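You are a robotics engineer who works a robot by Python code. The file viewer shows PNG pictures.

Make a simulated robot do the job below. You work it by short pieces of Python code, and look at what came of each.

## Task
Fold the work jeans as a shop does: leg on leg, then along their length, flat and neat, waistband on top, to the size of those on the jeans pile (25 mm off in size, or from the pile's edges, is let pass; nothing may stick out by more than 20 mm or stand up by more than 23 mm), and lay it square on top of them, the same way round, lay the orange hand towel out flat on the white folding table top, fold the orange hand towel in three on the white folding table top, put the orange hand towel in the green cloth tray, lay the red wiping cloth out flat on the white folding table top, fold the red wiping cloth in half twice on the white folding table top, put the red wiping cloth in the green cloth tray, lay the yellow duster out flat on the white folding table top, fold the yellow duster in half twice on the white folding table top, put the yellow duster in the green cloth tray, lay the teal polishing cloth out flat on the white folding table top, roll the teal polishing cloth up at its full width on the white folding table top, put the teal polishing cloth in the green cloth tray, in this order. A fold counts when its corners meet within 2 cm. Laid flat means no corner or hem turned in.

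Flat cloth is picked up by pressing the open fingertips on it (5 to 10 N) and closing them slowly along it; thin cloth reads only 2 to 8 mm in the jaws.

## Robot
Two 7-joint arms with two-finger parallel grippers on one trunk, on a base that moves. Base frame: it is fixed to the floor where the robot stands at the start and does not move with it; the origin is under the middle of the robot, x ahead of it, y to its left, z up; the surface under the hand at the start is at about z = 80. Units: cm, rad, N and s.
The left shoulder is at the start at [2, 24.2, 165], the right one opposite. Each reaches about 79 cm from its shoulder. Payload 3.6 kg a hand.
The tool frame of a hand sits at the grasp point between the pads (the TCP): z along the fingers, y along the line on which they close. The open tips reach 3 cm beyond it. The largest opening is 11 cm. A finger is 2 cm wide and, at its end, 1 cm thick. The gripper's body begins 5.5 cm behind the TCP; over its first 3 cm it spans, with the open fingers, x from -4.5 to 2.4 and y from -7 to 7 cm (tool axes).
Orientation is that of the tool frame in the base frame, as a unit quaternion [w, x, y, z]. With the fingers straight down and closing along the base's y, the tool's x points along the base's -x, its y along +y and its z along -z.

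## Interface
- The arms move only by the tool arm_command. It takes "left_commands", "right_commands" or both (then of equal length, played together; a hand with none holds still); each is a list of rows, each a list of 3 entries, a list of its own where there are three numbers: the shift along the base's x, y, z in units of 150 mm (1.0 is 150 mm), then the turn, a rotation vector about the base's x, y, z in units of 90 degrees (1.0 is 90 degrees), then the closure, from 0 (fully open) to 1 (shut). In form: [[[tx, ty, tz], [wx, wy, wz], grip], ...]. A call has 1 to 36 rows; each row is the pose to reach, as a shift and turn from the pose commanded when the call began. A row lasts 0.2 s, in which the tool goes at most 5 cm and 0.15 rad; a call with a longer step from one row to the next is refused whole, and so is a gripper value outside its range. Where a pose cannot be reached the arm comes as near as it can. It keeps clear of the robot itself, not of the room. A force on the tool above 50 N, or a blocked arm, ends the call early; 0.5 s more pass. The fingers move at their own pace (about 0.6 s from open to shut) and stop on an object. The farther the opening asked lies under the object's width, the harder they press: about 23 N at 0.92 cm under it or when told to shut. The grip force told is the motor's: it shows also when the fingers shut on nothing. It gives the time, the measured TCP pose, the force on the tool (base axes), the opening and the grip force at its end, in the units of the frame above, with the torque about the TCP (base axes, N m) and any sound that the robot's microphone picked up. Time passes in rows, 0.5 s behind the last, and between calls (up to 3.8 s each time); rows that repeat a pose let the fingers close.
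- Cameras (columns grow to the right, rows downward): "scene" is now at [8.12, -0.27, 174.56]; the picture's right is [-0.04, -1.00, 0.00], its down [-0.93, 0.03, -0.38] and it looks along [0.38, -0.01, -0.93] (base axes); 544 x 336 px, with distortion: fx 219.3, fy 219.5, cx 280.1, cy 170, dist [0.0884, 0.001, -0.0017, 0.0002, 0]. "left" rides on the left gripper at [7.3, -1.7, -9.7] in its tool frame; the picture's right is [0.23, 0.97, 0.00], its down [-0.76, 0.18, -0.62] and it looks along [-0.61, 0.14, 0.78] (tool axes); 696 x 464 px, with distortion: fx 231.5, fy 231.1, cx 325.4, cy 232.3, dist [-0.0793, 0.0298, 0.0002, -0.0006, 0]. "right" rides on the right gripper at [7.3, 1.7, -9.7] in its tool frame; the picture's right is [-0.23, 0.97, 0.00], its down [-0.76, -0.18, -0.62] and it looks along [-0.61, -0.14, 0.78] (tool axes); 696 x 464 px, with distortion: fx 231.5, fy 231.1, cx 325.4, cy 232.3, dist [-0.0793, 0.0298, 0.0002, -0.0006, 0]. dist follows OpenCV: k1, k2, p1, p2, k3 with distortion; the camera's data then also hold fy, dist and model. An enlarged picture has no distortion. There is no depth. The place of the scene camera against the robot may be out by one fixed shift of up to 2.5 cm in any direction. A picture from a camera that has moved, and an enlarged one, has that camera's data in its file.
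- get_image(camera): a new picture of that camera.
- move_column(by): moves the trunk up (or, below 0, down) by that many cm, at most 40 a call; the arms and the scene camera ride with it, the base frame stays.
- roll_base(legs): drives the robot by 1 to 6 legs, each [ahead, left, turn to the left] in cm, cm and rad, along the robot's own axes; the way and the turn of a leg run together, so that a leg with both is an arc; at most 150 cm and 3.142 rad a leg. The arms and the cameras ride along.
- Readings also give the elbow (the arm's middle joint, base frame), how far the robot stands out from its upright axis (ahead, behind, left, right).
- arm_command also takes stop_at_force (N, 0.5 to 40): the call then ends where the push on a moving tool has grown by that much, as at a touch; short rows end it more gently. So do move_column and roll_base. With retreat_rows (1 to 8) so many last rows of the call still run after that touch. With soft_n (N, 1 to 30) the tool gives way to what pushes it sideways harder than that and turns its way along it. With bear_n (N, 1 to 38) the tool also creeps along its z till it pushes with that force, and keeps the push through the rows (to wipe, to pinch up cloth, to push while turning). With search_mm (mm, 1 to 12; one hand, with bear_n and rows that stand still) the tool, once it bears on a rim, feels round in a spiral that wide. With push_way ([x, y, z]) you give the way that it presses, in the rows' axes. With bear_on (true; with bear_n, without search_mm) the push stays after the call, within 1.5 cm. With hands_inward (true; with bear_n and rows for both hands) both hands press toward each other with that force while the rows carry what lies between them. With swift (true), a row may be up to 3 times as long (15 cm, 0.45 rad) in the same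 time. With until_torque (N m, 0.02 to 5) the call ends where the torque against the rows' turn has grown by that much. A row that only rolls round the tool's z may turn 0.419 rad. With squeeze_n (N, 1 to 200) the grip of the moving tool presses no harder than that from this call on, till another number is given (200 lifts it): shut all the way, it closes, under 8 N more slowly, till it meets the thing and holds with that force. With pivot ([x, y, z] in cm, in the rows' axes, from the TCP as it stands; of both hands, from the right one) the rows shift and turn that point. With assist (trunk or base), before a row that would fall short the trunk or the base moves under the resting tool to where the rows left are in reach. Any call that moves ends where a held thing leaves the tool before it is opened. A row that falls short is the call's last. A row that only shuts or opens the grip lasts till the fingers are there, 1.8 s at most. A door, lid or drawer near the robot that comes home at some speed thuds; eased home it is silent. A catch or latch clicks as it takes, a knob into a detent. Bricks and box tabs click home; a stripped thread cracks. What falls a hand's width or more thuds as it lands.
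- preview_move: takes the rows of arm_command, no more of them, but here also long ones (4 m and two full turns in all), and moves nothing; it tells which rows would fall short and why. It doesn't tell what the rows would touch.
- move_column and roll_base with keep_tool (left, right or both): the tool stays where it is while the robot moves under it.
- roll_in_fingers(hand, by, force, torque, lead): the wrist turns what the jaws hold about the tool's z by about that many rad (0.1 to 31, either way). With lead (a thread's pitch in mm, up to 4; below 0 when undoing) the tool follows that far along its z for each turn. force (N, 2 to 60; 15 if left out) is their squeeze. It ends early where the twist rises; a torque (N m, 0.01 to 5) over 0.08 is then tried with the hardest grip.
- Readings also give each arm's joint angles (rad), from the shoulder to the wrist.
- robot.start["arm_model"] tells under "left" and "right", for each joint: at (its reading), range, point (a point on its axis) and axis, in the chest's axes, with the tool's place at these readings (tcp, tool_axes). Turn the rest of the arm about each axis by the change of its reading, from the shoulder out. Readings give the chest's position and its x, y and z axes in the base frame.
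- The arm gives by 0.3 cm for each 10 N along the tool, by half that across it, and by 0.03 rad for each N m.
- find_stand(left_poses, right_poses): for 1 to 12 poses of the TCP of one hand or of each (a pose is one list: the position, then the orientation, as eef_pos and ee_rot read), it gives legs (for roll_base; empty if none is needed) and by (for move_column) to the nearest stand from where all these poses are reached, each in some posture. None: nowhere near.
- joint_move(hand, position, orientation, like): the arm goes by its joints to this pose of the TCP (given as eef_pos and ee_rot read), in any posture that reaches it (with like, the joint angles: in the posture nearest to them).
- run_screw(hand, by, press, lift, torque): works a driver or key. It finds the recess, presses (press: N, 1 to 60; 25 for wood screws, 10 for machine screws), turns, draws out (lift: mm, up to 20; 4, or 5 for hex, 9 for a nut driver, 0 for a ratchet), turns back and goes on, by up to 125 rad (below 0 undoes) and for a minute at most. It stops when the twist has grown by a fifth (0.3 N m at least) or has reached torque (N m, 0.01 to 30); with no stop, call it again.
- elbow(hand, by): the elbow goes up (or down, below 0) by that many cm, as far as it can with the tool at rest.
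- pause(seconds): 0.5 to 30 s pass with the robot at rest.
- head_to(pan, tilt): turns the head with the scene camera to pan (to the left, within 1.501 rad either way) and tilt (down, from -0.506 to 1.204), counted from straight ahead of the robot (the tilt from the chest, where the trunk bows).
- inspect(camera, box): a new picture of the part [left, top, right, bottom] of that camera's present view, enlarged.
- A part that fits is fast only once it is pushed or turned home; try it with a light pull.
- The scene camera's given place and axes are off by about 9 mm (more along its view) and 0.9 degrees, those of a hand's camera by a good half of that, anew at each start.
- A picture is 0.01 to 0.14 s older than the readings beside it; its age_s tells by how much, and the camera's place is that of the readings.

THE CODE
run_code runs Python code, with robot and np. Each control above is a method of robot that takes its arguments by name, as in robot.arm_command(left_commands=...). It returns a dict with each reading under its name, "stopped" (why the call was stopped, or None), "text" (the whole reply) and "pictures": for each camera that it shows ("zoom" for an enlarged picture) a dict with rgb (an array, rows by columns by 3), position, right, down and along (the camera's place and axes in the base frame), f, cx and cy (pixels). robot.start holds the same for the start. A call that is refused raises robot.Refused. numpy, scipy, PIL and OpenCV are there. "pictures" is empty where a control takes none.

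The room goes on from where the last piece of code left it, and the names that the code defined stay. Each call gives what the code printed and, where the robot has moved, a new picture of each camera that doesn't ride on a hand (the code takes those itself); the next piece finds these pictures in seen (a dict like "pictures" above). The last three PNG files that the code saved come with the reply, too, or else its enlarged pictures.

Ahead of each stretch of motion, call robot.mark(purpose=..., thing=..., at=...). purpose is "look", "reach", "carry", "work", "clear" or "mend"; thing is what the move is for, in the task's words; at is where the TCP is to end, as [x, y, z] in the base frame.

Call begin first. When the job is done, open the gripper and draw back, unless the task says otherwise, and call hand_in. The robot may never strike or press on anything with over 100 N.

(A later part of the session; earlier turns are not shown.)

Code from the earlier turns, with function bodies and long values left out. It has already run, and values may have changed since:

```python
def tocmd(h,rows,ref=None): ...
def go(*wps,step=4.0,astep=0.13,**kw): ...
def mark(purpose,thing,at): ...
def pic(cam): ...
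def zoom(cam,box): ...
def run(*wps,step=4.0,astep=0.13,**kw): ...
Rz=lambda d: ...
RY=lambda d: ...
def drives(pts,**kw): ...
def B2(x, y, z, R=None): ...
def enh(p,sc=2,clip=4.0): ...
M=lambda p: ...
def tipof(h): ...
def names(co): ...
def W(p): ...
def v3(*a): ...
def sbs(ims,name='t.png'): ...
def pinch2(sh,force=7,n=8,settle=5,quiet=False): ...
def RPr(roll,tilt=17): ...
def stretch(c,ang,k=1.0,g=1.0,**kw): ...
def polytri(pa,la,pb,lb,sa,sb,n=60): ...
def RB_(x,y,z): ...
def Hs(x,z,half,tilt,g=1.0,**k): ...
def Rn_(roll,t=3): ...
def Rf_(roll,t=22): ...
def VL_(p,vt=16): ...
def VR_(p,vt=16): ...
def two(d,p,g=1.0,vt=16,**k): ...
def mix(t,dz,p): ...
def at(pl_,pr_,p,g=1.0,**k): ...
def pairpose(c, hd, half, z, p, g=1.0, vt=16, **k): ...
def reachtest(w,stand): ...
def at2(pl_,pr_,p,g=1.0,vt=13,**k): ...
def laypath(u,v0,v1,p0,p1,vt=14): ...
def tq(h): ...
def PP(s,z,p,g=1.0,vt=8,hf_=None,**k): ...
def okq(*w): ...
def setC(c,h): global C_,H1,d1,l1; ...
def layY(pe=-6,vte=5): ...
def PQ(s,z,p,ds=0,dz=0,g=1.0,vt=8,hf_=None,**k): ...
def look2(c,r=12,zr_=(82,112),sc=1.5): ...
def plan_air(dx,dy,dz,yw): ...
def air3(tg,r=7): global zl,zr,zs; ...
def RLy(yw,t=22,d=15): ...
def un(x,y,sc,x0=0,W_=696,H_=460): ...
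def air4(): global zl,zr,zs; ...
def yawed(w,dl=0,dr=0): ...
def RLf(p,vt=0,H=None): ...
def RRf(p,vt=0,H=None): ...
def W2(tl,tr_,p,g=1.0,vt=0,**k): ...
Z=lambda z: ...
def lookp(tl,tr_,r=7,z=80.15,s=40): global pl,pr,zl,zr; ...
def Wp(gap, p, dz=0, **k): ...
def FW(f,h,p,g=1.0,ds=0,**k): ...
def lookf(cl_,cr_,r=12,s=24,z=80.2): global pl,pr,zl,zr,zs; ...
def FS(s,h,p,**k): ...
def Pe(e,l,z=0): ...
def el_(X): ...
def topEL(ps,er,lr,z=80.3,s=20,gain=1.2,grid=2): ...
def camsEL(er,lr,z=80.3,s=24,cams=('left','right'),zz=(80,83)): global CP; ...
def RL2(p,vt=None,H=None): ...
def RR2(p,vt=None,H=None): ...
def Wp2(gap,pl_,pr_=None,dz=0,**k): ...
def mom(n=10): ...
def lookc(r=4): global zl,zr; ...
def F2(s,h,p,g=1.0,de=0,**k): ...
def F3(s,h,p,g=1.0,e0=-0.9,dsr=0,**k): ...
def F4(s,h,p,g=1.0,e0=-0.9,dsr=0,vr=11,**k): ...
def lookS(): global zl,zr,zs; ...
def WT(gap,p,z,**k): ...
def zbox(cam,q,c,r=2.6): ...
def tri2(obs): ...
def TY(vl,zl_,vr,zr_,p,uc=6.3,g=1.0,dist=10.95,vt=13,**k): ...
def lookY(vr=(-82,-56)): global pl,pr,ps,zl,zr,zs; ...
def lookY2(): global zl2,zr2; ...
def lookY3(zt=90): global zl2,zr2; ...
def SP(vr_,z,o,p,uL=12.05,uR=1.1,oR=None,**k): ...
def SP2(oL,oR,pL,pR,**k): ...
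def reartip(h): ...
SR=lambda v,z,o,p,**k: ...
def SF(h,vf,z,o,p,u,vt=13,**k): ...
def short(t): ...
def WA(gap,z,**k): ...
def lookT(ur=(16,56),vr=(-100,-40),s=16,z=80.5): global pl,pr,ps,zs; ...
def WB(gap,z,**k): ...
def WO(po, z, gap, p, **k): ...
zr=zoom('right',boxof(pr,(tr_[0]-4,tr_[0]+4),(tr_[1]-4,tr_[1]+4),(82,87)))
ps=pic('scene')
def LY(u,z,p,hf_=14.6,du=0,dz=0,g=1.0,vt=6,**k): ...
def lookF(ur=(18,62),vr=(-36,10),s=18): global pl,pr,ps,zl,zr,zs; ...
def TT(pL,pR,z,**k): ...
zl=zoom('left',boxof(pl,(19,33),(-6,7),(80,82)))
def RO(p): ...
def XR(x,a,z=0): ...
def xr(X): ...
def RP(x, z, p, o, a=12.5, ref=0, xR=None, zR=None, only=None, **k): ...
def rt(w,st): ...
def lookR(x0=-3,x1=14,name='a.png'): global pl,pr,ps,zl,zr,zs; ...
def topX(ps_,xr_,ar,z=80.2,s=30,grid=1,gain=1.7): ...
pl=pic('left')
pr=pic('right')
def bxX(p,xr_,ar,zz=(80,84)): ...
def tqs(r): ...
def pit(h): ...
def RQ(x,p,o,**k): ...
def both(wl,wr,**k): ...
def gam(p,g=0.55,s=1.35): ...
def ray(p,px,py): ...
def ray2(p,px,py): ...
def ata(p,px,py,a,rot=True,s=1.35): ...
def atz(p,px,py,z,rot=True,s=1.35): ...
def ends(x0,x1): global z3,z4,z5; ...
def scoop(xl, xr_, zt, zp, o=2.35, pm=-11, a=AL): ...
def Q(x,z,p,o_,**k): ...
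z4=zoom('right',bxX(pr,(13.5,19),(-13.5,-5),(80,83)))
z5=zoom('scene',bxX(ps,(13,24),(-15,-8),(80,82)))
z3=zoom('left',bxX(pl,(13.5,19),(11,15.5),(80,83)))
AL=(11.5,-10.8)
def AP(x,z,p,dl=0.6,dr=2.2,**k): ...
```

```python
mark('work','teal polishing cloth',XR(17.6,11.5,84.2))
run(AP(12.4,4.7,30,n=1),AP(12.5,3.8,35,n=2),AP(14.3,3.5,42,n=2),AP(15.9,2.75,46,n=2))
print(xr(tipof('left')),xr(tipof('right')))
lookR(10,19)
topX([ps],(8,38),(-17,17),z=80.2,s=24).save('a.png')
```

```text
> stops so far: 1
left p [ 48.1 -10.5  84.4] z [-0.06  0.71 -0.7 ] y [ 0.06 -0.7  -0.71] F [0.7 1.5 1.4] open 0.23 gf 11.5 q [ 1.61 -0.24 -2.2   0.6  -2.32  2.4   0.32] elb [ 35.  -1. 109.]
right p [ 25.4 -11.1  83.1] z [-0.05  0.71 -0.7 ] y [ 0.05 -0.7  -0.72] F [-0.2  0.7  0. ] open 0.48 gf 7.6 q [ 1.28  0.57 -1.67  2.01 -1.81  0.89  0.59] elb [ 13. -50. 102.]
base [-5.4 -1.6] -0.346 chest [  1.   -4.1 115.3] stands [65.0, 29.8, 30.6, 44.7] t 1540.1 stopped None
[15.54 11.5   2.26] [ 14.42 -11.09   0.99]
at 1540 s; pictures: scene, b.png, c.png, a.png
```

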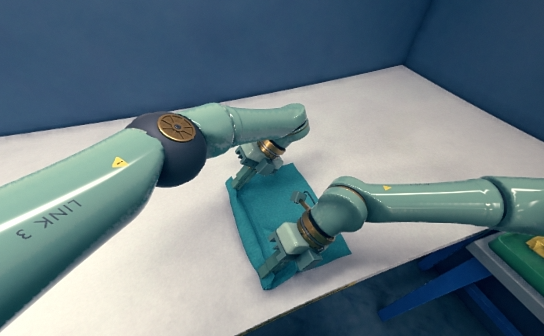

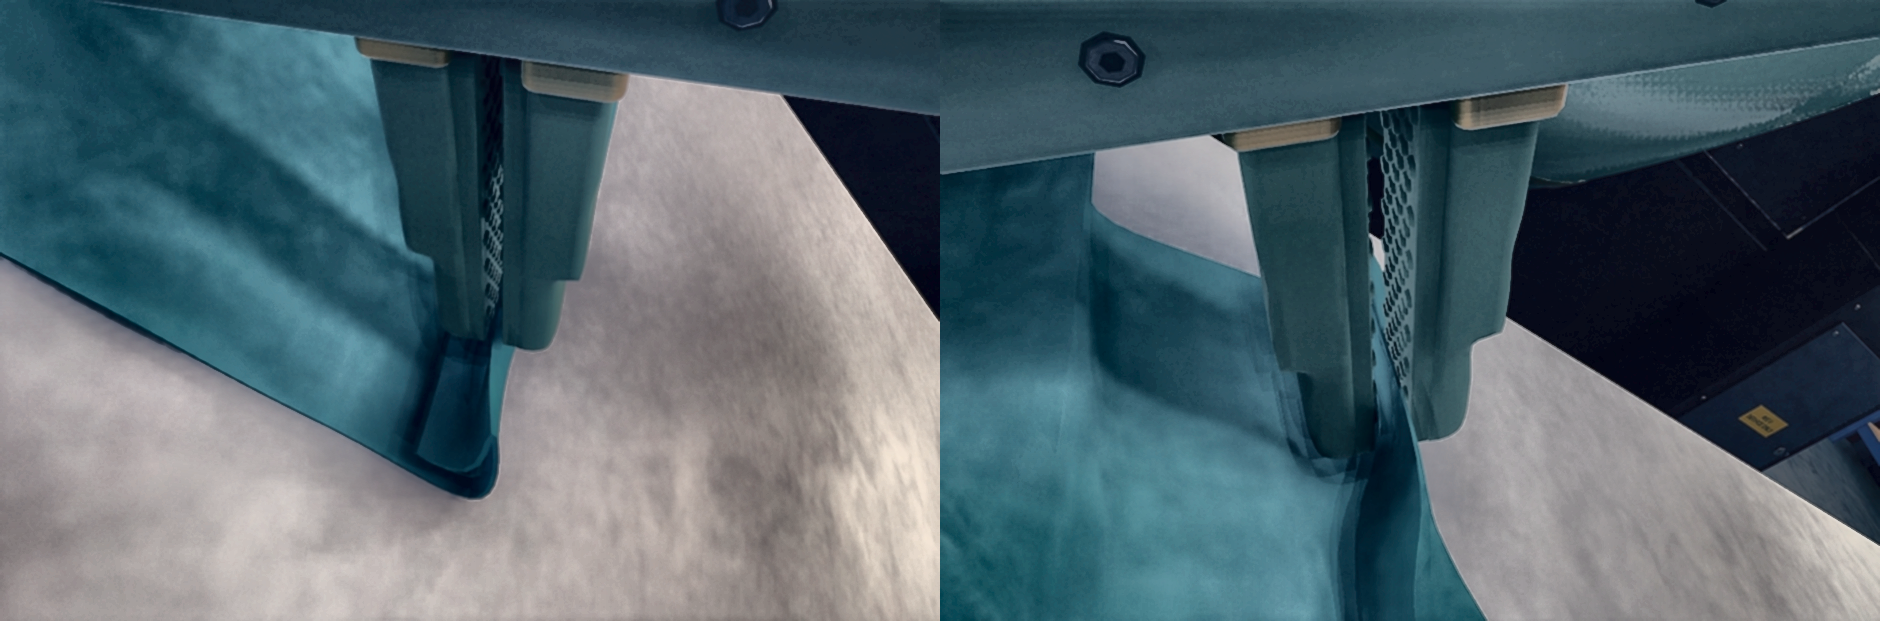

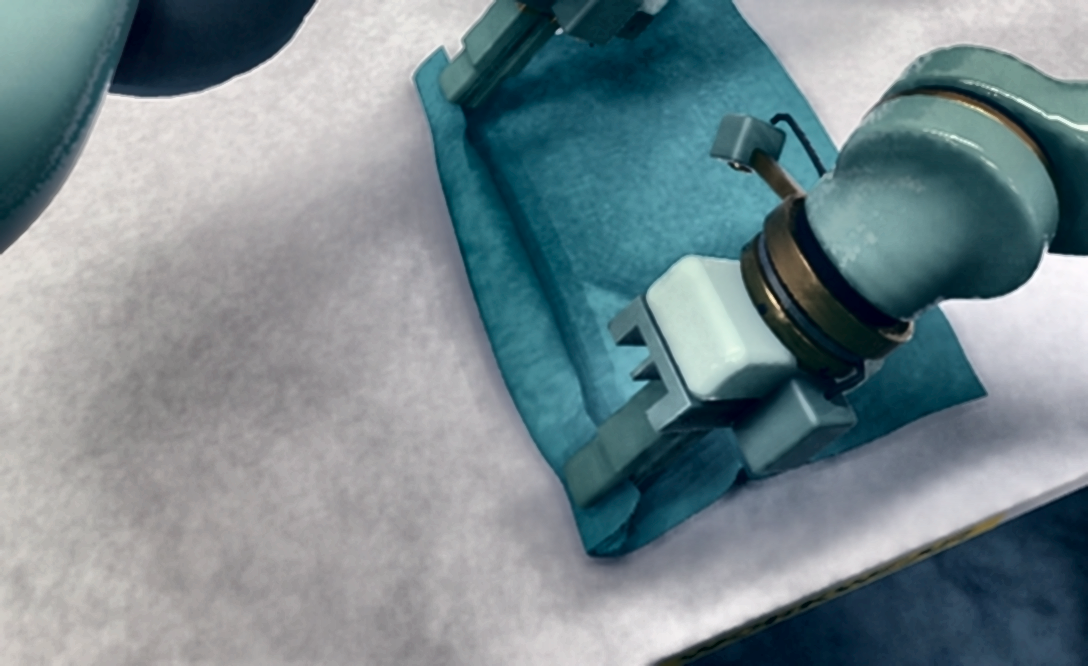

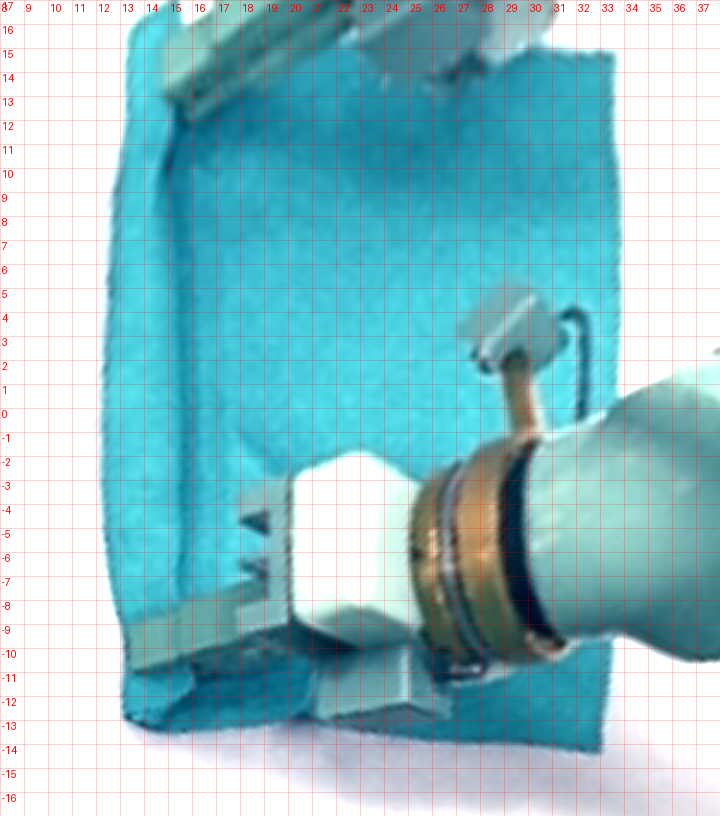

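```python
mark('clear','teal polishing cloth',XR(15.5,10,88))
AL=(11.5,-11.0)
run(RP(14.4,2.5,48,0,a=AL,xR=13.2,zR=1.5,n=1),RP(13.6,2.3,50,0,a=AL,xR=12.1,zR=1.25,n=2))
run(RP(13.7,2.15,50,1.5,a=AL,ref=1,xR=12.25,zR=1.05,n=3),RP(15.2,3.3,48,1.5,a=AL,ref=1,xR=14.8,zR=3.0,n=3),RP(15.5,5.2,30,1.8,a=(10.5,-10),ref=1,n=2),squeeze_n=200)
lookR(8,18)
ends(9,16)
topX([ps],(6,36),(-17,17),z=80.2,s=24).save('a.png')
```

```text
> stops so far: 1
left p [47.9 -8.6 84.2] z [-0.05  0.77 -0.64] y [ 0.05 -0.64 -0.77] F [-0.2  0.1  0.9] open 0.19 gf 12.1 q [ 1.61 -0.22 -2.27  0.64 -2.33  2.45  0.28] elb [ 35.  -1. 109.]
right p [25.5 -9.  83.3] z [-0.06  0.76 -0.64] y [ 0.05 -0.64 -0.77] F [ 1.1  0.1 -0.8] open 0.44 gf 7.8 q [ 1.23  0.53 -1.65  1.99 -1.78  0.85  0.58] elb [ 13. -48. 100.]
base [-5.4 -1.6] -0.346 chest [  1.   -4.2 115.3] stands [64.6, 29.8, 30.5, 43.5] t 1541.4 stopped None
  > stops so far: 1
left p [47.2 -9.2 88. ] z [-0.03  0.5  -0.87] y [ 0.06 -0.86 -0.5 ] F [-0.2  0.4 -0.1] open 1.85 gf 0.1 q [ 1.73  0.12 -1.89  1.21 -2.31  2.23  0.7 ] elb [ 41.   8. 113.]
right p [ 26.6 -10.6  88.2] z [-0.03  0.5  -0.87] y [ 0.06 -0.86 -0.5 ] F [0.4 0.1 0.2] open 1.84 gf 0.0 q [ 1.55  0.43 -1.72  2.1  -1.98  1.14  0.9 ] elb [ 18. -47. 108.]
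base [-5.4 -1.6] -0.346 chest [  1.   -4.1 115.3] stands [62.5, 29.8, 32.6, 40.6] t 1543.9 stopped None
[19.7  17.83 16.94] [22.93 -1.99 16.48] [ 11.25 -24.34  48.17]
at 1544 s; pictures: scene, b.png, c.png, a.png
```

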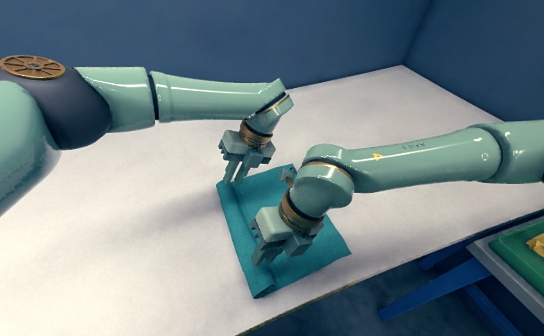

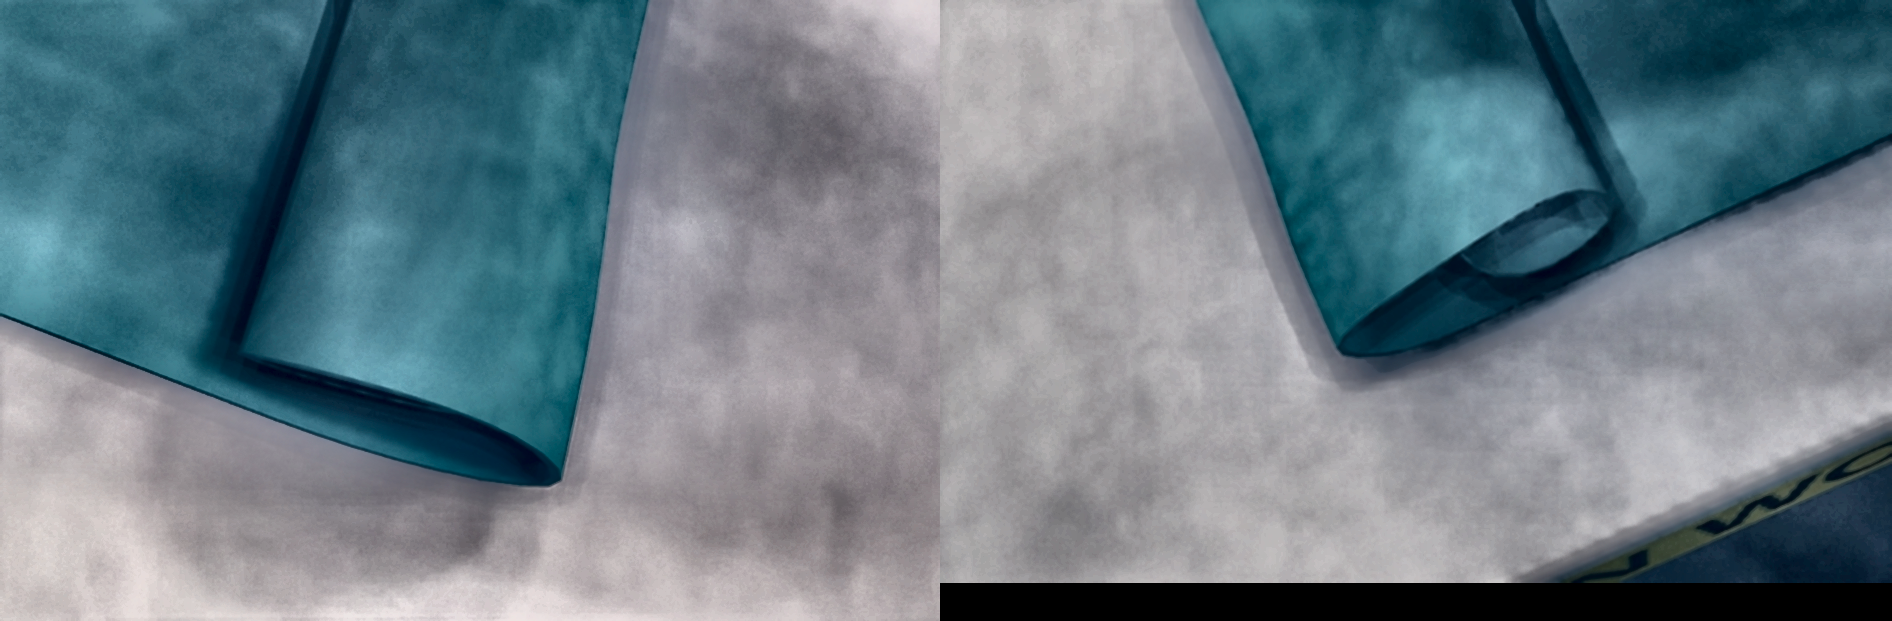

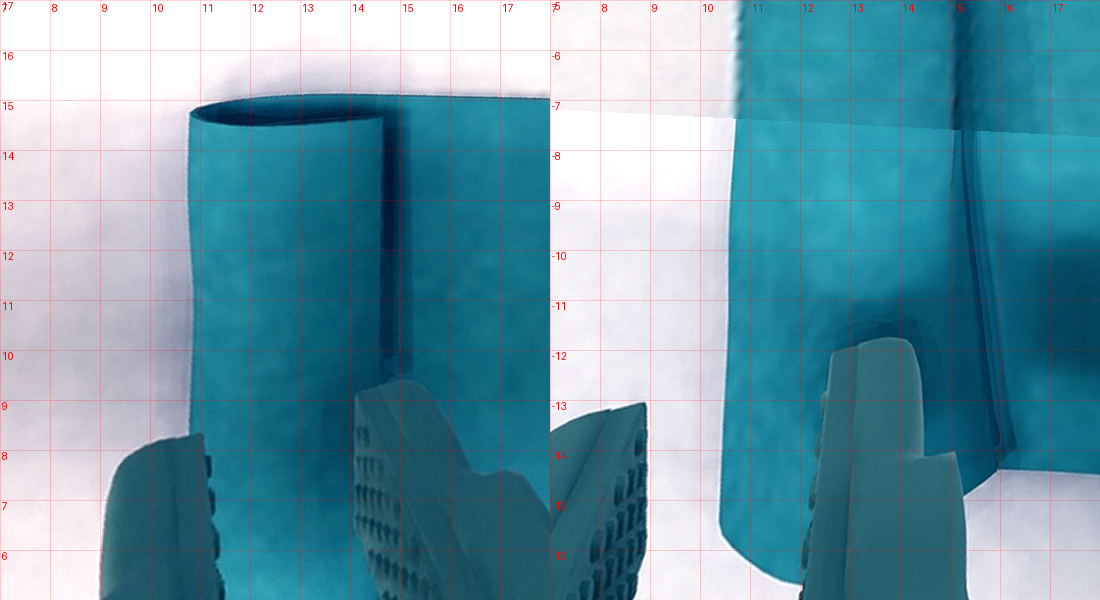

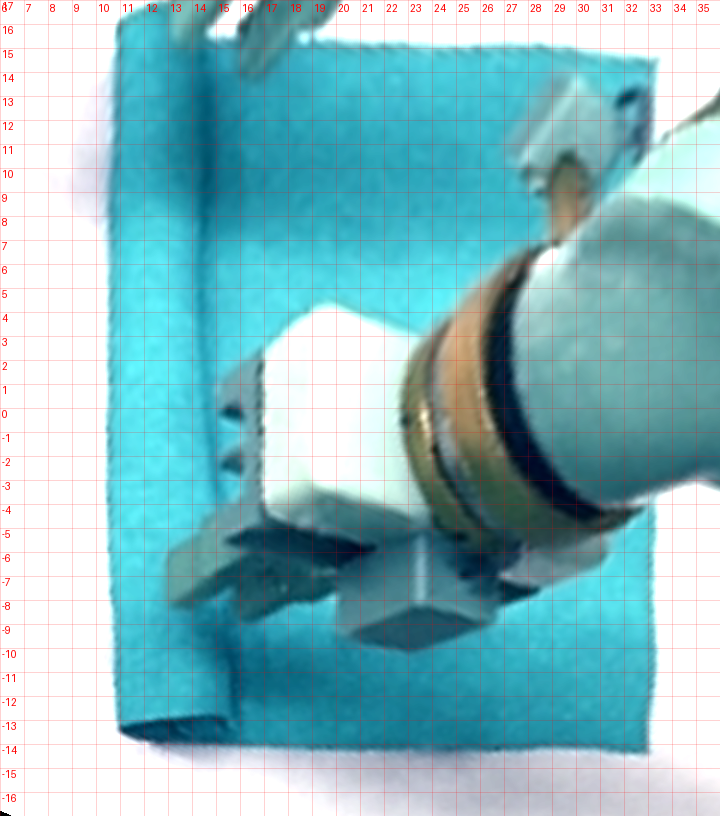

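```python
def okp(w,h):
    t=robot.preview_move(**{h+'_commands':tocmd(h,[w[h]])})['text'].strip(); return t.startswith('every')
for x in(12,16,20,24,28,32):
    print(x,' '.join('%d:%s%s'%(p,'L' if okp(RP(x,1.5,p,2,a=(10,-10)),'left') else '-','R' if okp(RP(x,1.5,p,2,a=(10,-10)),'right') else '-') for p in(-50,-40,-30,-20,0,20,30,40,50)))
```

```text
12 -50:L- -40:L- -30:LR -20:LR 0:LR 20:LR 30:LR 40:LR 50:LR
16 -50:L- -40:LR -30:LR -20:LR 0:LR 20:LR 30:LR 40:LR 50:LR
20 -50:LR -40:LR -30:LR -20:LR 0:LR 20:LR 30:LR 40:LR 50:-R
24 -50:LR -40:LR -30:LR -20:LR 0:LR 20:LR 30:LR 40:-R 50:-R
28 -50:LR -40:LR -30:LR -20:LR 0:LR 20:LR 30:-R 40:-R 50:-R
32 -50:LR -40:LR -30:LR -20:LR 0:LR 20:-R 30:-R 40:-R 50:-R
at 1544 s; pictures: scene
```

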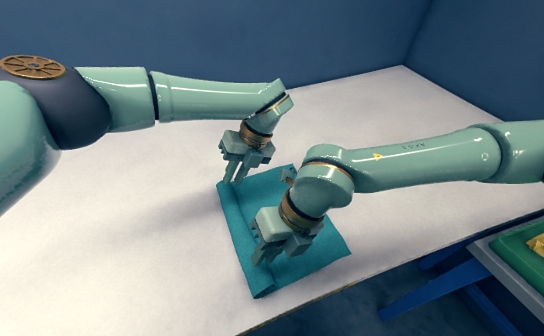

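```python
AL=(10.8,-10.3)
mark('reach','teal polishing cloth',XR(11,10.8,83.7))
run(RP(11.8,4.8,0,2.1,a=AL,n=4),RP(11.2,3.2,-27,2.1,a=AL,n=4),RP(12.35,1.1,-27,2.1,a=AL,n=3))
print(xr(tipof('left')),xr(tipof('right')))
lookR(9,17)
```

```text
> stops so far: 1
left p [46.6 -3.9 83.9] z [ 0.03 -0.45 -0.89] y [ 0.06 -0.89  0.46] F [-1.4 -0.4 -0.3] open 2.06 gf 0.1 q [ 1.17  0.87 -1.28  1.9  -2.23  1.25  1.03] elb [ 36.  32. 103.]
right p [25.9 -5.5 83.8] z [ 0.03 -0.45 -0.89] y [ 0.07 -0.89  0.45] F [0.  0.9 0.3] open 2.07 gf 0.3 q [ 1.68 -0.38 -1.98  1.62 -2.33  2.04  0.93] elb [ 26. -24. 111.]
base [-5.4 -1.6] -0.346 chest [  1.   -4.1 115.3] stands [55.8, 29.8, 53.4, 31.1] t 1547.4 stopped None
[12.32 10.55  1.22] [ 12.33 -10.26   1.17]
at 1547 s; pictures: scene, b.png, c.png
```

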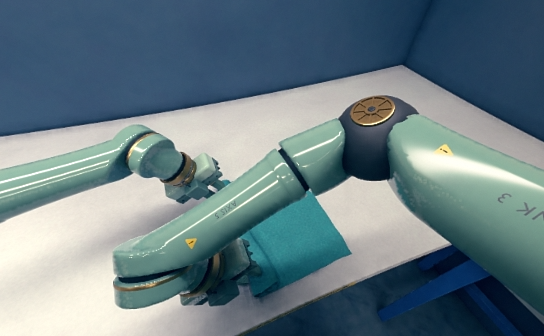

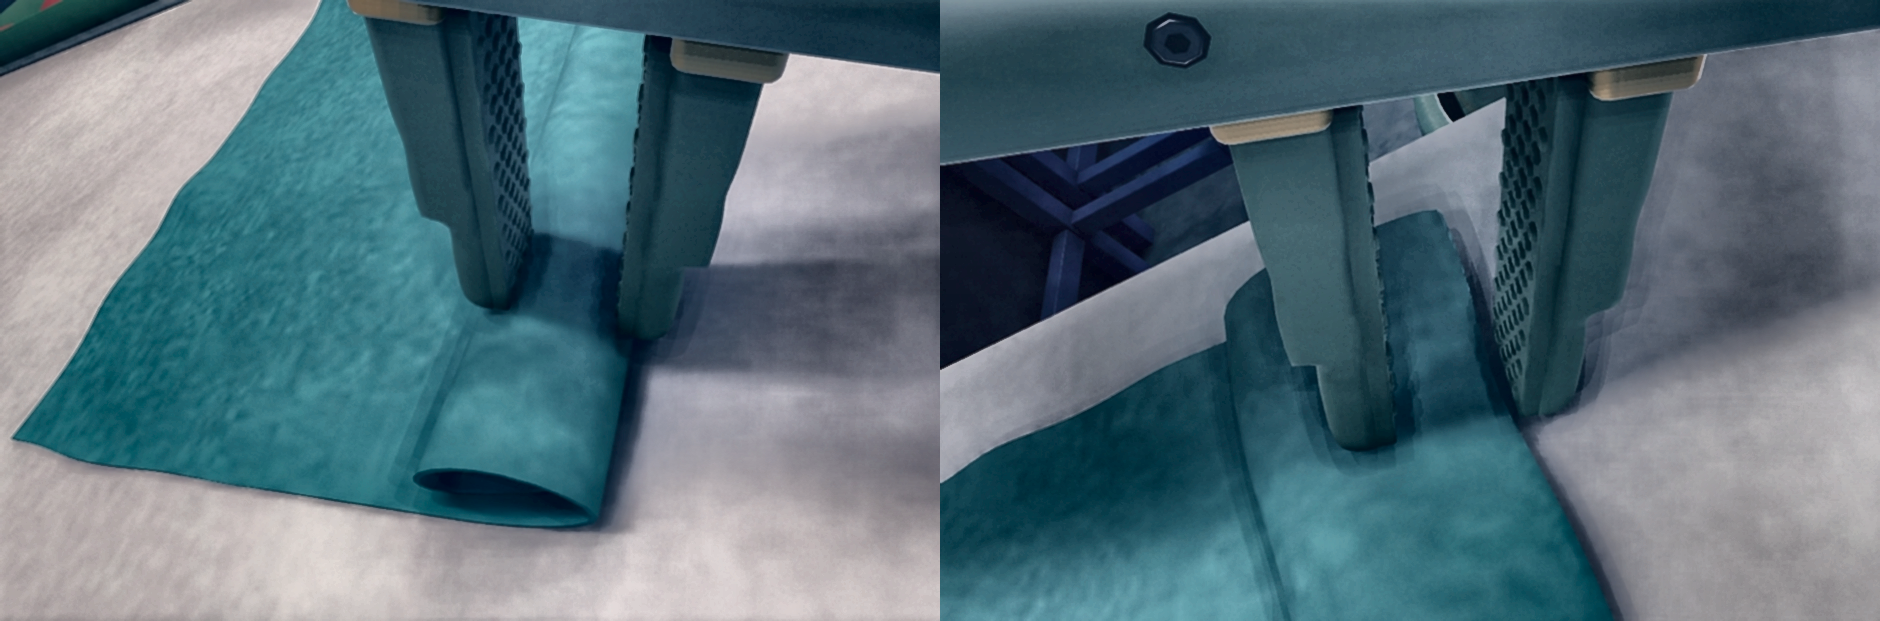

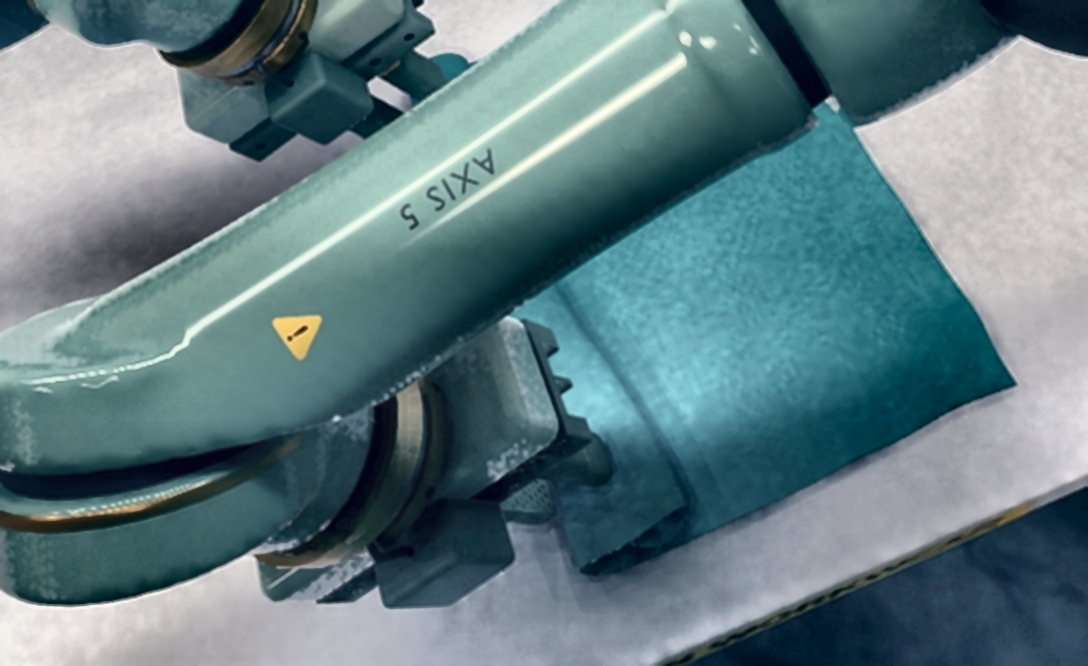

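```python
print(xr(pl['position']),xr(pr['position']))
for nm,px,py in(('rear corner',598,520),('front',413,478),('top',500,471),('bottom',500,525),('tail edge',380,512)):
    print(nm,[ata(zl,px,py,a).tolist() for a in(14.5,14.8,15.1)])
for nm,px,py in(('rear at finger L',628,345),):
    print(nm,[atz(zl,px,py,t).tolist() for t in(0.3,0.7,1.2,1.8)])
for nm,px,py in(('rear at finger R',1525-940,425),('near corner',1440-940,212),('rear',1610-940,610)):
    print(nm,[atz(zr,px,py,t).tolist() for t in(0.3,0.7,1.2,1.8)])
z3=zoom('left',bxX(pl,(10.5,14),(9,15.3),(80,82.5))); z4=zoom('right',bxX(pr,(10.5,14),(-14,-8),(80,82.5)))
sbs([enh(z3,1.35,5).rotate(180),enh(z4,1.35,5).rotate(180)],'b.png')
```

```text
[ 5.2  17.97 11.56] [ 7.86 -2.33 13.79]
rear corner [[11.98, 14.5, -1.45], [11.39, 14.8, -0.33], [10.81, 15.1, 0.8]]
front [[15.52, 14.5, 0.18], [14.63, 14.8, 1.16], [13.73, 15.1, 2.15]]
top [[12.83, 14.5, 0.99], [12.17, 14.8, 1.91], [11.51, 15.1, 2.82]]
bottom [[15.08, 14.5, -2.68], [14.23, 14.8, -1.45], [13.38, 15.1, -0.22]]
tail edge [[18.92, 14.5, -2.8], [17.74, 14.8, -1.56], [16.55, 15.1, -0.32]]
rear at finger L [[11.08, 11.64, 0.3], [10.87, 11.86, 0.7], [10.61, 12.15, 1.2], [10.3, 12.48, 1.8]]
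rear at finger R [[11.37, -9.43, 0.3], [11.27, -9.22, 0.7], [11.14, -8.96, 1.2], [10.98, -8.64, 1.8]]
near corner [[11.77, -15.04, 0.3], [11.65, -14.67, 0.7], [11.51, -14.2, 1.2], [11.34, -13.63, 1.8]]
rear [[10.96, -5.96, 0.3], [10.87, -5.85, 0.7], [10.76, -5.71, 1.2], [10.62, -5.55, 1.8]]
at 1547 s; pictures: b.png
```

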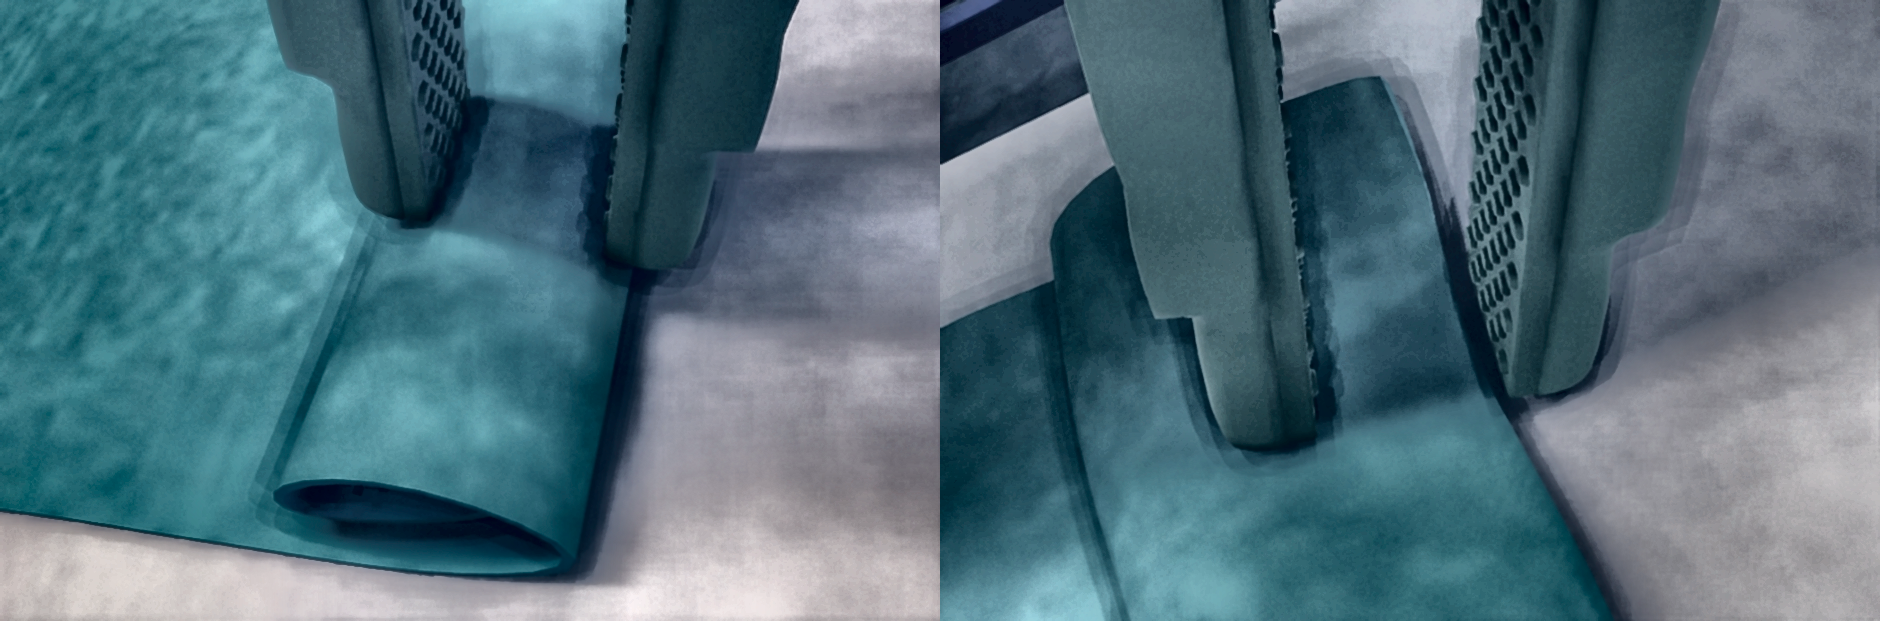

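```python
AL=(10.65,-10.3)
def Q(x,z,p,o_,**k): return RP(x,z,p,o_,a=AL,xR=x+0.25,**k)
run(Q(13.15,1.7,-16,2.1,ref=1,n=2),Q(13.15,1.7,-16,3.15,ref=1,n=2),Q(13.15,1.55,-22,3.15,ref=1,n=2),Q(13.1,1.35,-23,2.25,ref=1,n=3))
print(xr(tipof('left')),xr(tipof('right')),pit('left'),pit('right'))
pl=pic('left'); pr=pic('right')
z3=zoom('left',bxX(pl,(10.3,14),(9,15.3),(80,82.5))); z4=zoom('right',bxX(pr,(10.3,14),(-14,-8),(80,82.5)))
sbs([enh(z3,1.35,5).rotate(180),enh(z4,1.35,5).rotate(180)],'b.png')
```

```text
> stops so far: 1
left p [46.7 -3.8 83.5] z [ 0.03 -0.38 -0.92] y [ 0.07 -0.92  0.39] F [-0.2 -0.2  0.2] open 2.24 gf 0.1 q [ 1.21  0.84 -1.32  1.88 -2.27  1.34  1.03] elb [ 37.  31. 104.]
right p [25.9 -5.6 83.6] z [ 0.03 -0.39 -0.92] y [ 0.07 -0.92  0.39] F [-0.2 -0.6 -0.5] open 2.25 gf 1.1 q [ 1.66 -0.33 -1.96  1.67 -2.33  1.99  0.95] elb [ 26. -26. 111.]
base [-5.4 -1.6] -0.346 chest [  1.1  -4.1 115.3] stands [56.1, 29.8, 52.6, 30.9] t 1549.7 stopped None
[11.97 10.65  0.75] [ 12.32 -10.24   0.85] -22.7 -22.78
at 1550 s; pictures: scene, b.png
```

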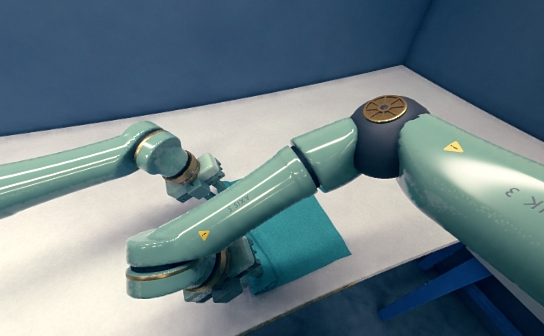

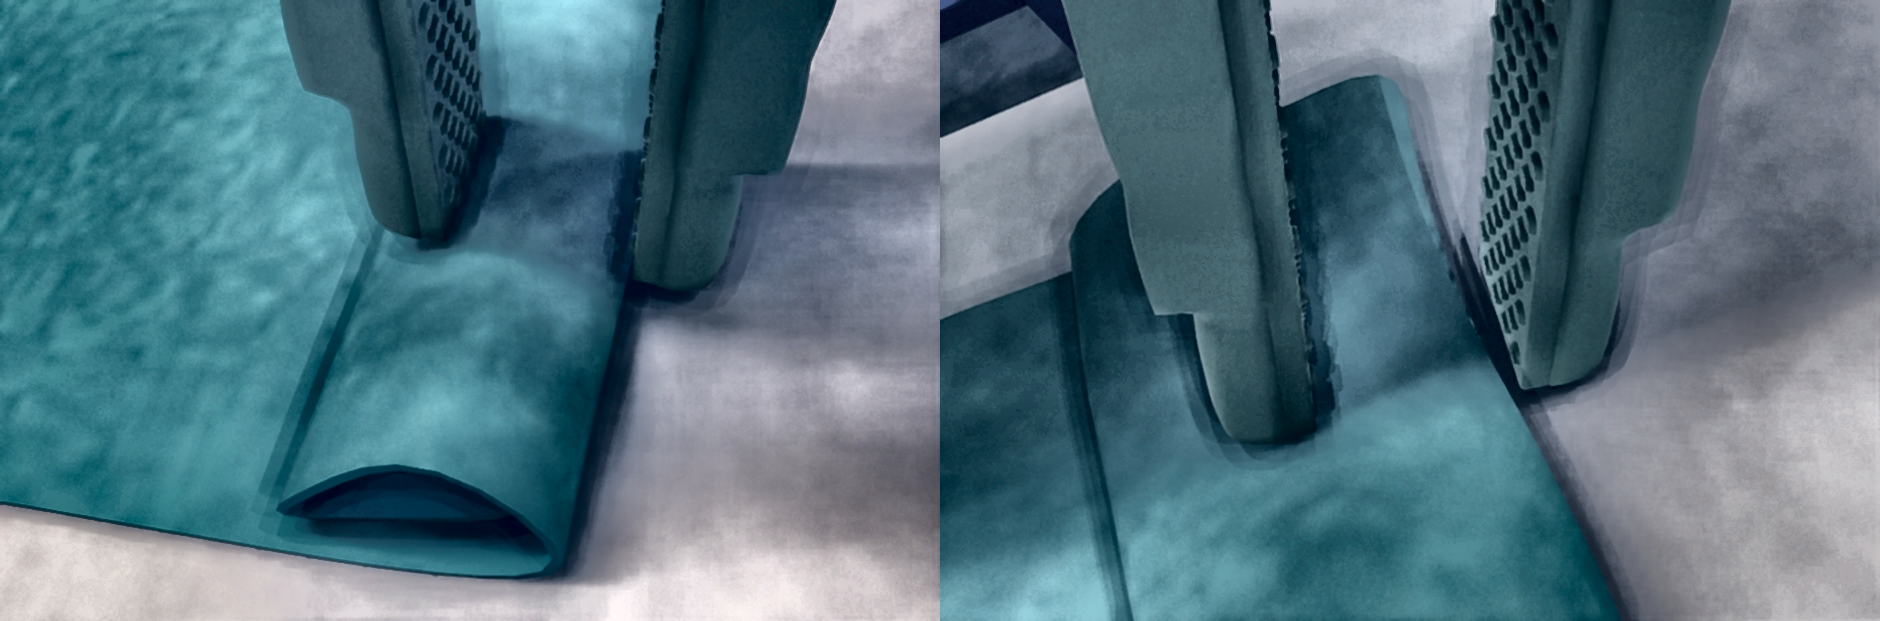

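```python
def Q(x,z,p,o_,**k): return RP(x,z,p,o_,a=AL,xR=x+0.3,**k)
run(Q(13.1,1.08,-22,1.7,ref=1,n=3),Q(13.05,0.98,-8,1.2,ref=1,n=3))
print(xr(tipof('left')),xr(tipof('right')),pit('left'),pit('right'))
pl=pic('left'); pr=pic('right')
z3=zoom('left',bxX(pl,(10.3,15),(9,15.3),(80,82.5))); z4=zoom('right',bxX(pr,(10.3,15),(-14,-8),(80,82.5)))
sbs([enh(z3,1.35,5).rotate(180),enh(z4,1.35,5).rotate(180)],'b.png')
```

```text
> stops so far: 1
left p [46.6 -5.2 83.7] z [ 0.02 -0.14 -0.99] y [ 0.07 -0.99  0.14] F [-0.5  0.2  0.2] open 1.25 gf 0.0 q [ 1.38  0.68 -1.47  1.78 -2.37  1.63  1.03] elb [ 40.  26. 105.]
right p [25.9 -6.6 83.9] z [ 0.01 -0.14 -0.99] y [ 0.07 -0.99  0.15] F [ 0.2 -0.2 -0.5] open 1.15 gf 0.0 q [ 1.6  -0.11 -1.85  1.85 -2.37  1.82  1.  ] elb [ 25. -32. 109.]
base [-5.4 -1.6] -0.346 chest [  1.   -4.1 115.3] stands [57.6, 29.8, 48.1, 30.0] t 1552.3 stopped None
[12.63 10.47  0.75] [ 12.61 -10.36   0.94] -7.95 -8.35
at 1552 s; pictures: scene, b.png
```

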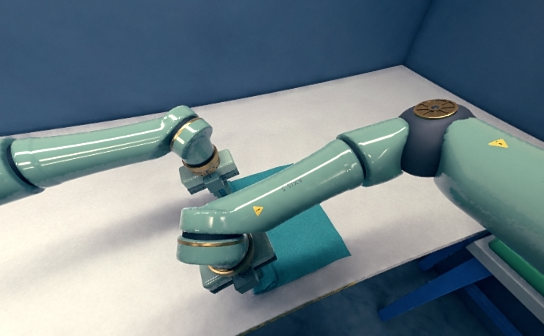

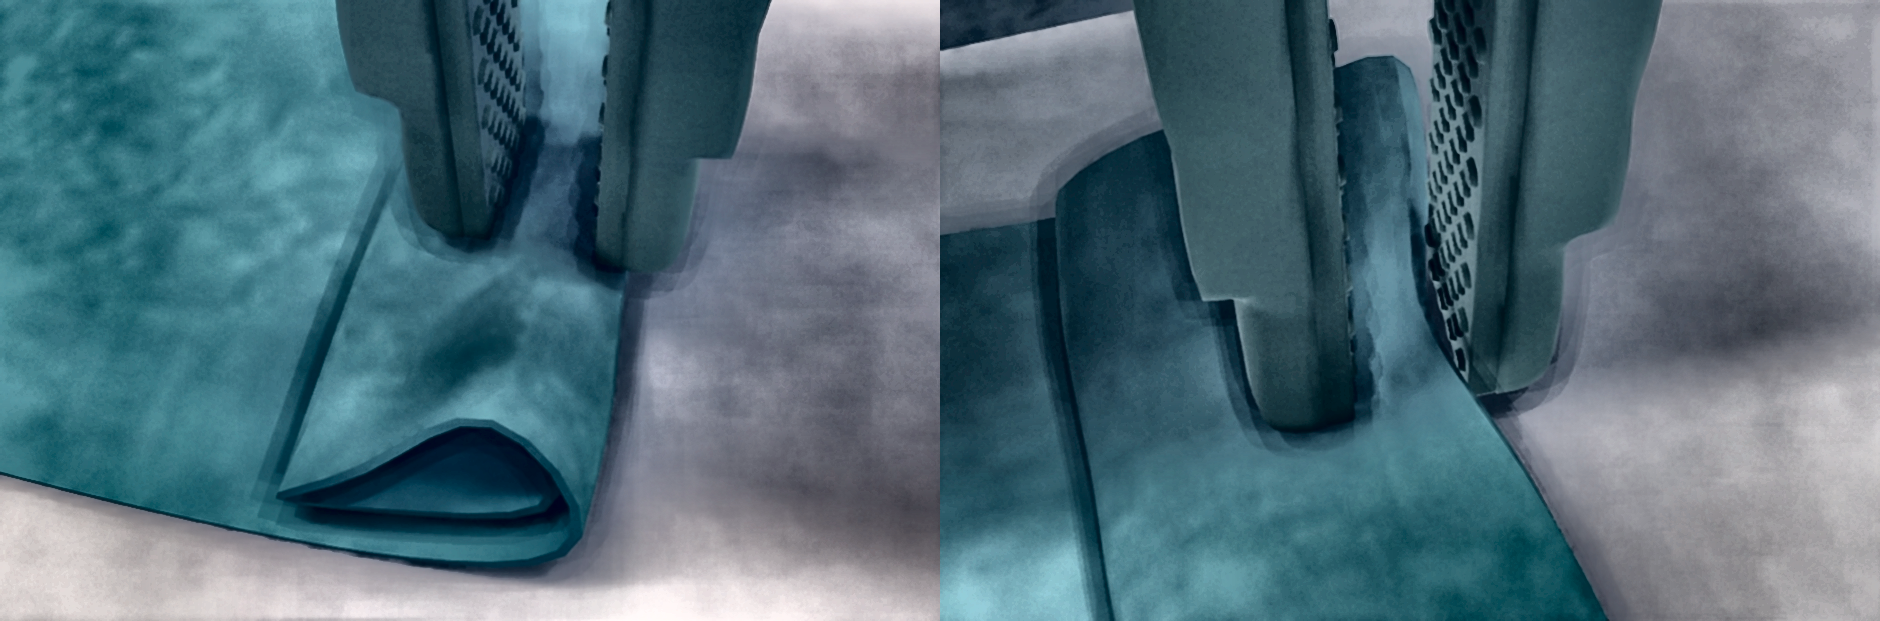

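```python
AL=(10.5,-10.35)
run(both(RP(13.3,1.15,-3,1.3,a=AL,ref=1),RP(13.15,0.92,-6,0.7,a=AL,ref=1),n=2),
    both(RP(13.5,1.1,-6,2.45,a=AL,ref=1),RP(12.95,0.85,-5,0,a=AL),n=3),
    both(RP(13.5,0.8,-9,2.45,a=AL,ref=1),RP(12.95,0.85,-5,0,a=AL),n=2))
r=go(RP(13.5,0.75,-9,2.45,a=AL,ref=1,only='left',n=4),bear_n=4.5,push_way=[0,0,-1])
print(xr(tipof('left')),xr(tipof('right')),pit('left'),pit('right'),tq('left'))
pl=pic('left'); pr=pic('right')
z3=zoom('left',bxX(pl,(10.3,15),(9,15.3),(80,82.5))); z4=zoom('right',bxX(pr,(10.3,15),(-14,-8),(80,82.5)))
sbs([enh(z3,1.35,5).rotate(180),enh(z4,1.35,5).rotate(180)],'b.png')
topX([pl,z3],(9,17),(8,16),z=80.35,s=70).save('c.png')
```

```text
> stops so far: 1
left p [46.8 -4.7 83.9] z [ 0.01 -0.16 -0.99] y [ 0.08 -0.98  0.16] F [ 0.4  0.1 -0.1] open 2.47 gf 0.1 q [ 1.36  0.7  -1.45  1.78 -2.35  1.6   1.02] elb [ 40.  26. 105.]
right p [25.9 -7.4 83.8] z [ 0.   -0.09 -1.  ] y [ 0.07 -0.99  0.09] F [0.2 0.6 1. ] open 0.29 gf 9.4 q [ 1.56 -0.04 -1.82  1.88 -2.39  1.81  0.98] elb [ 24. -34. 108.]
base [-5.4 -1.6] -0.346 chest [  1.   -4.3 115.2] stands [57.6, 29.8, 48.7, 29.7] t 1554.9 stopped None
  > stops so far: 1
left p [46.6 -4.7 83.3] z [ 0.01 -0.16 -0.99] y [ 0.07 -0.98  0.16] F [1.6 0.3 5. ] open 2.48 gf 0.3 q [ 1.36  0.69 -1.46  1.78 -2.36  1.6   1.02] elb [ 39.  26. 105.]
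right p [25.9 -7.4 83.8] z [ 0.   -0.09 -1.  ] y [ 0.07 -0.99  0.09] F [0.4 0.1 1. ] open 0.29 gf 9.2 q [ 1.56 -0.04 -1.82  1.88 -2.39  1.81  0.98] elb [ 24. -34. 108.]
base [-5.4 -1.6] -0.346 chest [  1.   -4.3 115.2] stands [57.5, 29.8, 48.6, 29.7] t 1555.9 stopped None
[12.2  10.48  0.37] [ 13.21 -10.38   0.83] -9.05 -5.09 [-0.11262708 -0.04260446  0.02      ]
at 1556 s; pictures: scene, b.png, c.png
```

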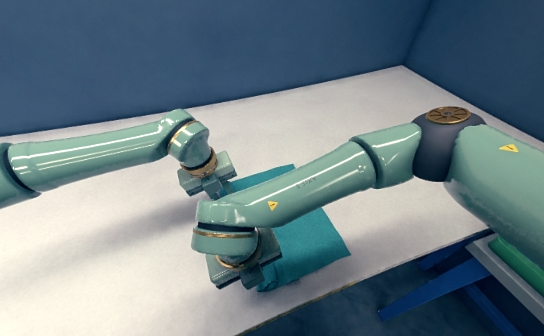

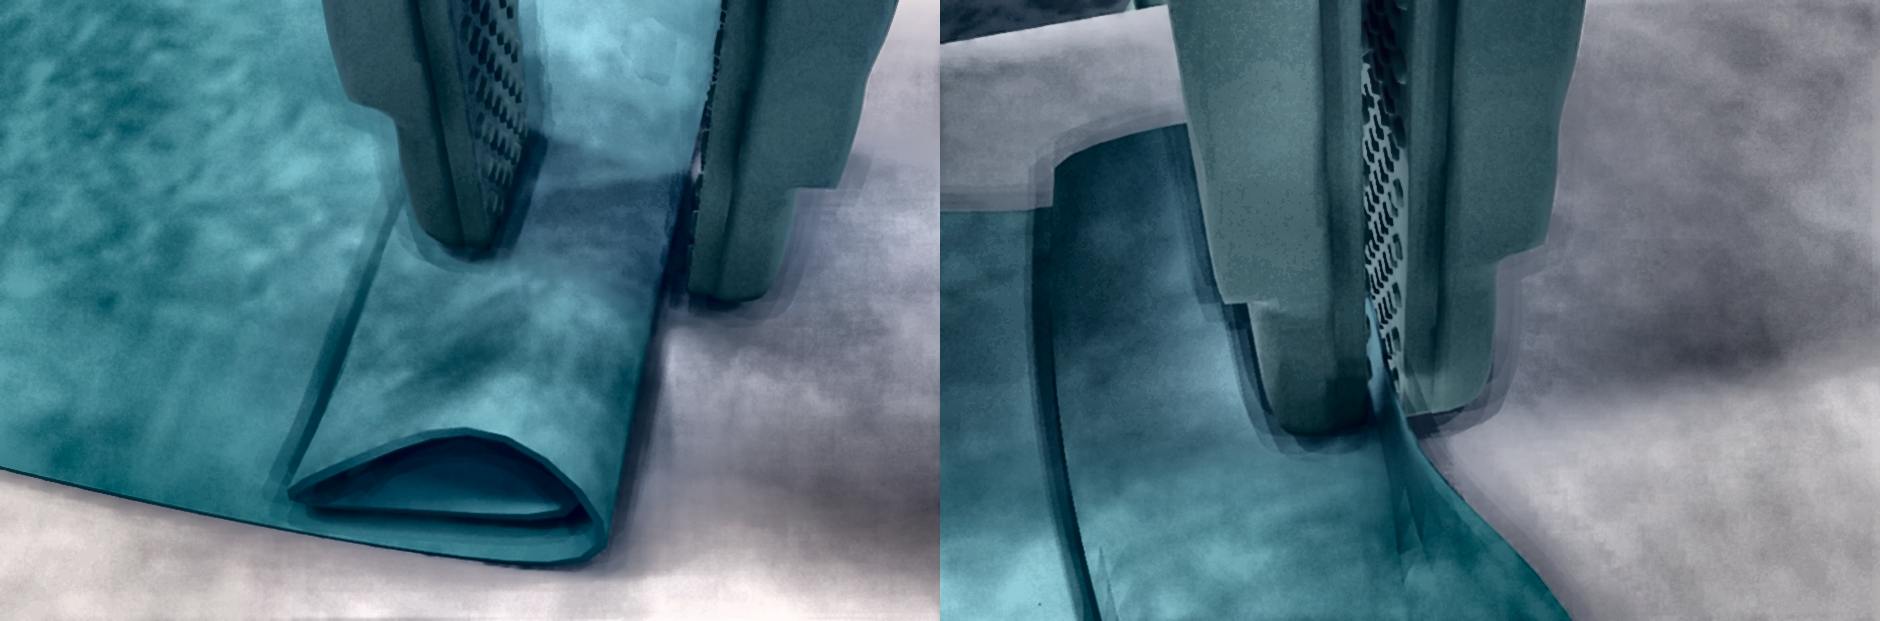

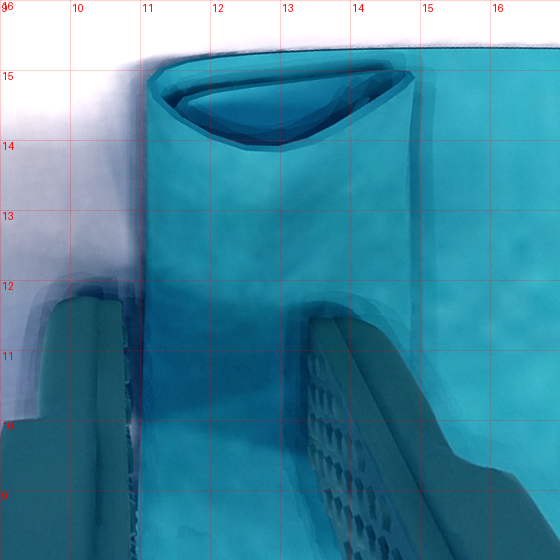

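```python
def QL(x,z,p,o_,**k): return RP(x,z,p,o_,a=(10.48,-10.4),only='left',**k)
r=go(QL(13.42,0.565,-11,1.95,ref=1,n=3),QL(13.42,0.63,7,1.45,ref=1,n=4),bear_n=4.5,push_way=[0,0,-1])
print(xr(tipof('left')),pit('left'),tq('left'))
pl=pic('left')
z3=zoom('left',bxX(pl,(10.3,15),(9,15.3),(80,82.5)))
enh(z3,1.6,5).rotate(180).save('b.png')
topX([pl,z3],(9,17),(8,16),z=80.35,s=70).save('c.png')
```

```text
> stops so far: 1
left p [46.6 -6.1 83.8] z [-0.01  0.12 -0.99] y [ 0.07 -0.99 -0.13] F [-0.8  0.5  5.2] open 1.4 gf 0.0 q [ 1.51  0.49 -1.62  1.59 -2.38  1.86  0.96] elb [ 42.  20. 108.]
right p [25.9 -7.4 83.8] z [ 0.   -0.09 -1.  ] y [ 0.07 -0.99  0.09] F [ 0.4 -0.7 -0.8] open 0.29 gf 9.1 q [ 1.56 -0.04 -1.82  1.88 -2.39  1.8   0.98] elb [ 24. -34. 108.]
base [-5.4 -1.6] -0.348 chest [  1.   -4.3 115.2] stands [59.4, 29.8, 42.6, 29.8] t 1558.3 stopped None
[12.79 10.34  0.84] 7.2 [-0.02445422  0.02004972 -0.02      ]
at 1558 s; pictures: scene, b.png, c.png
```

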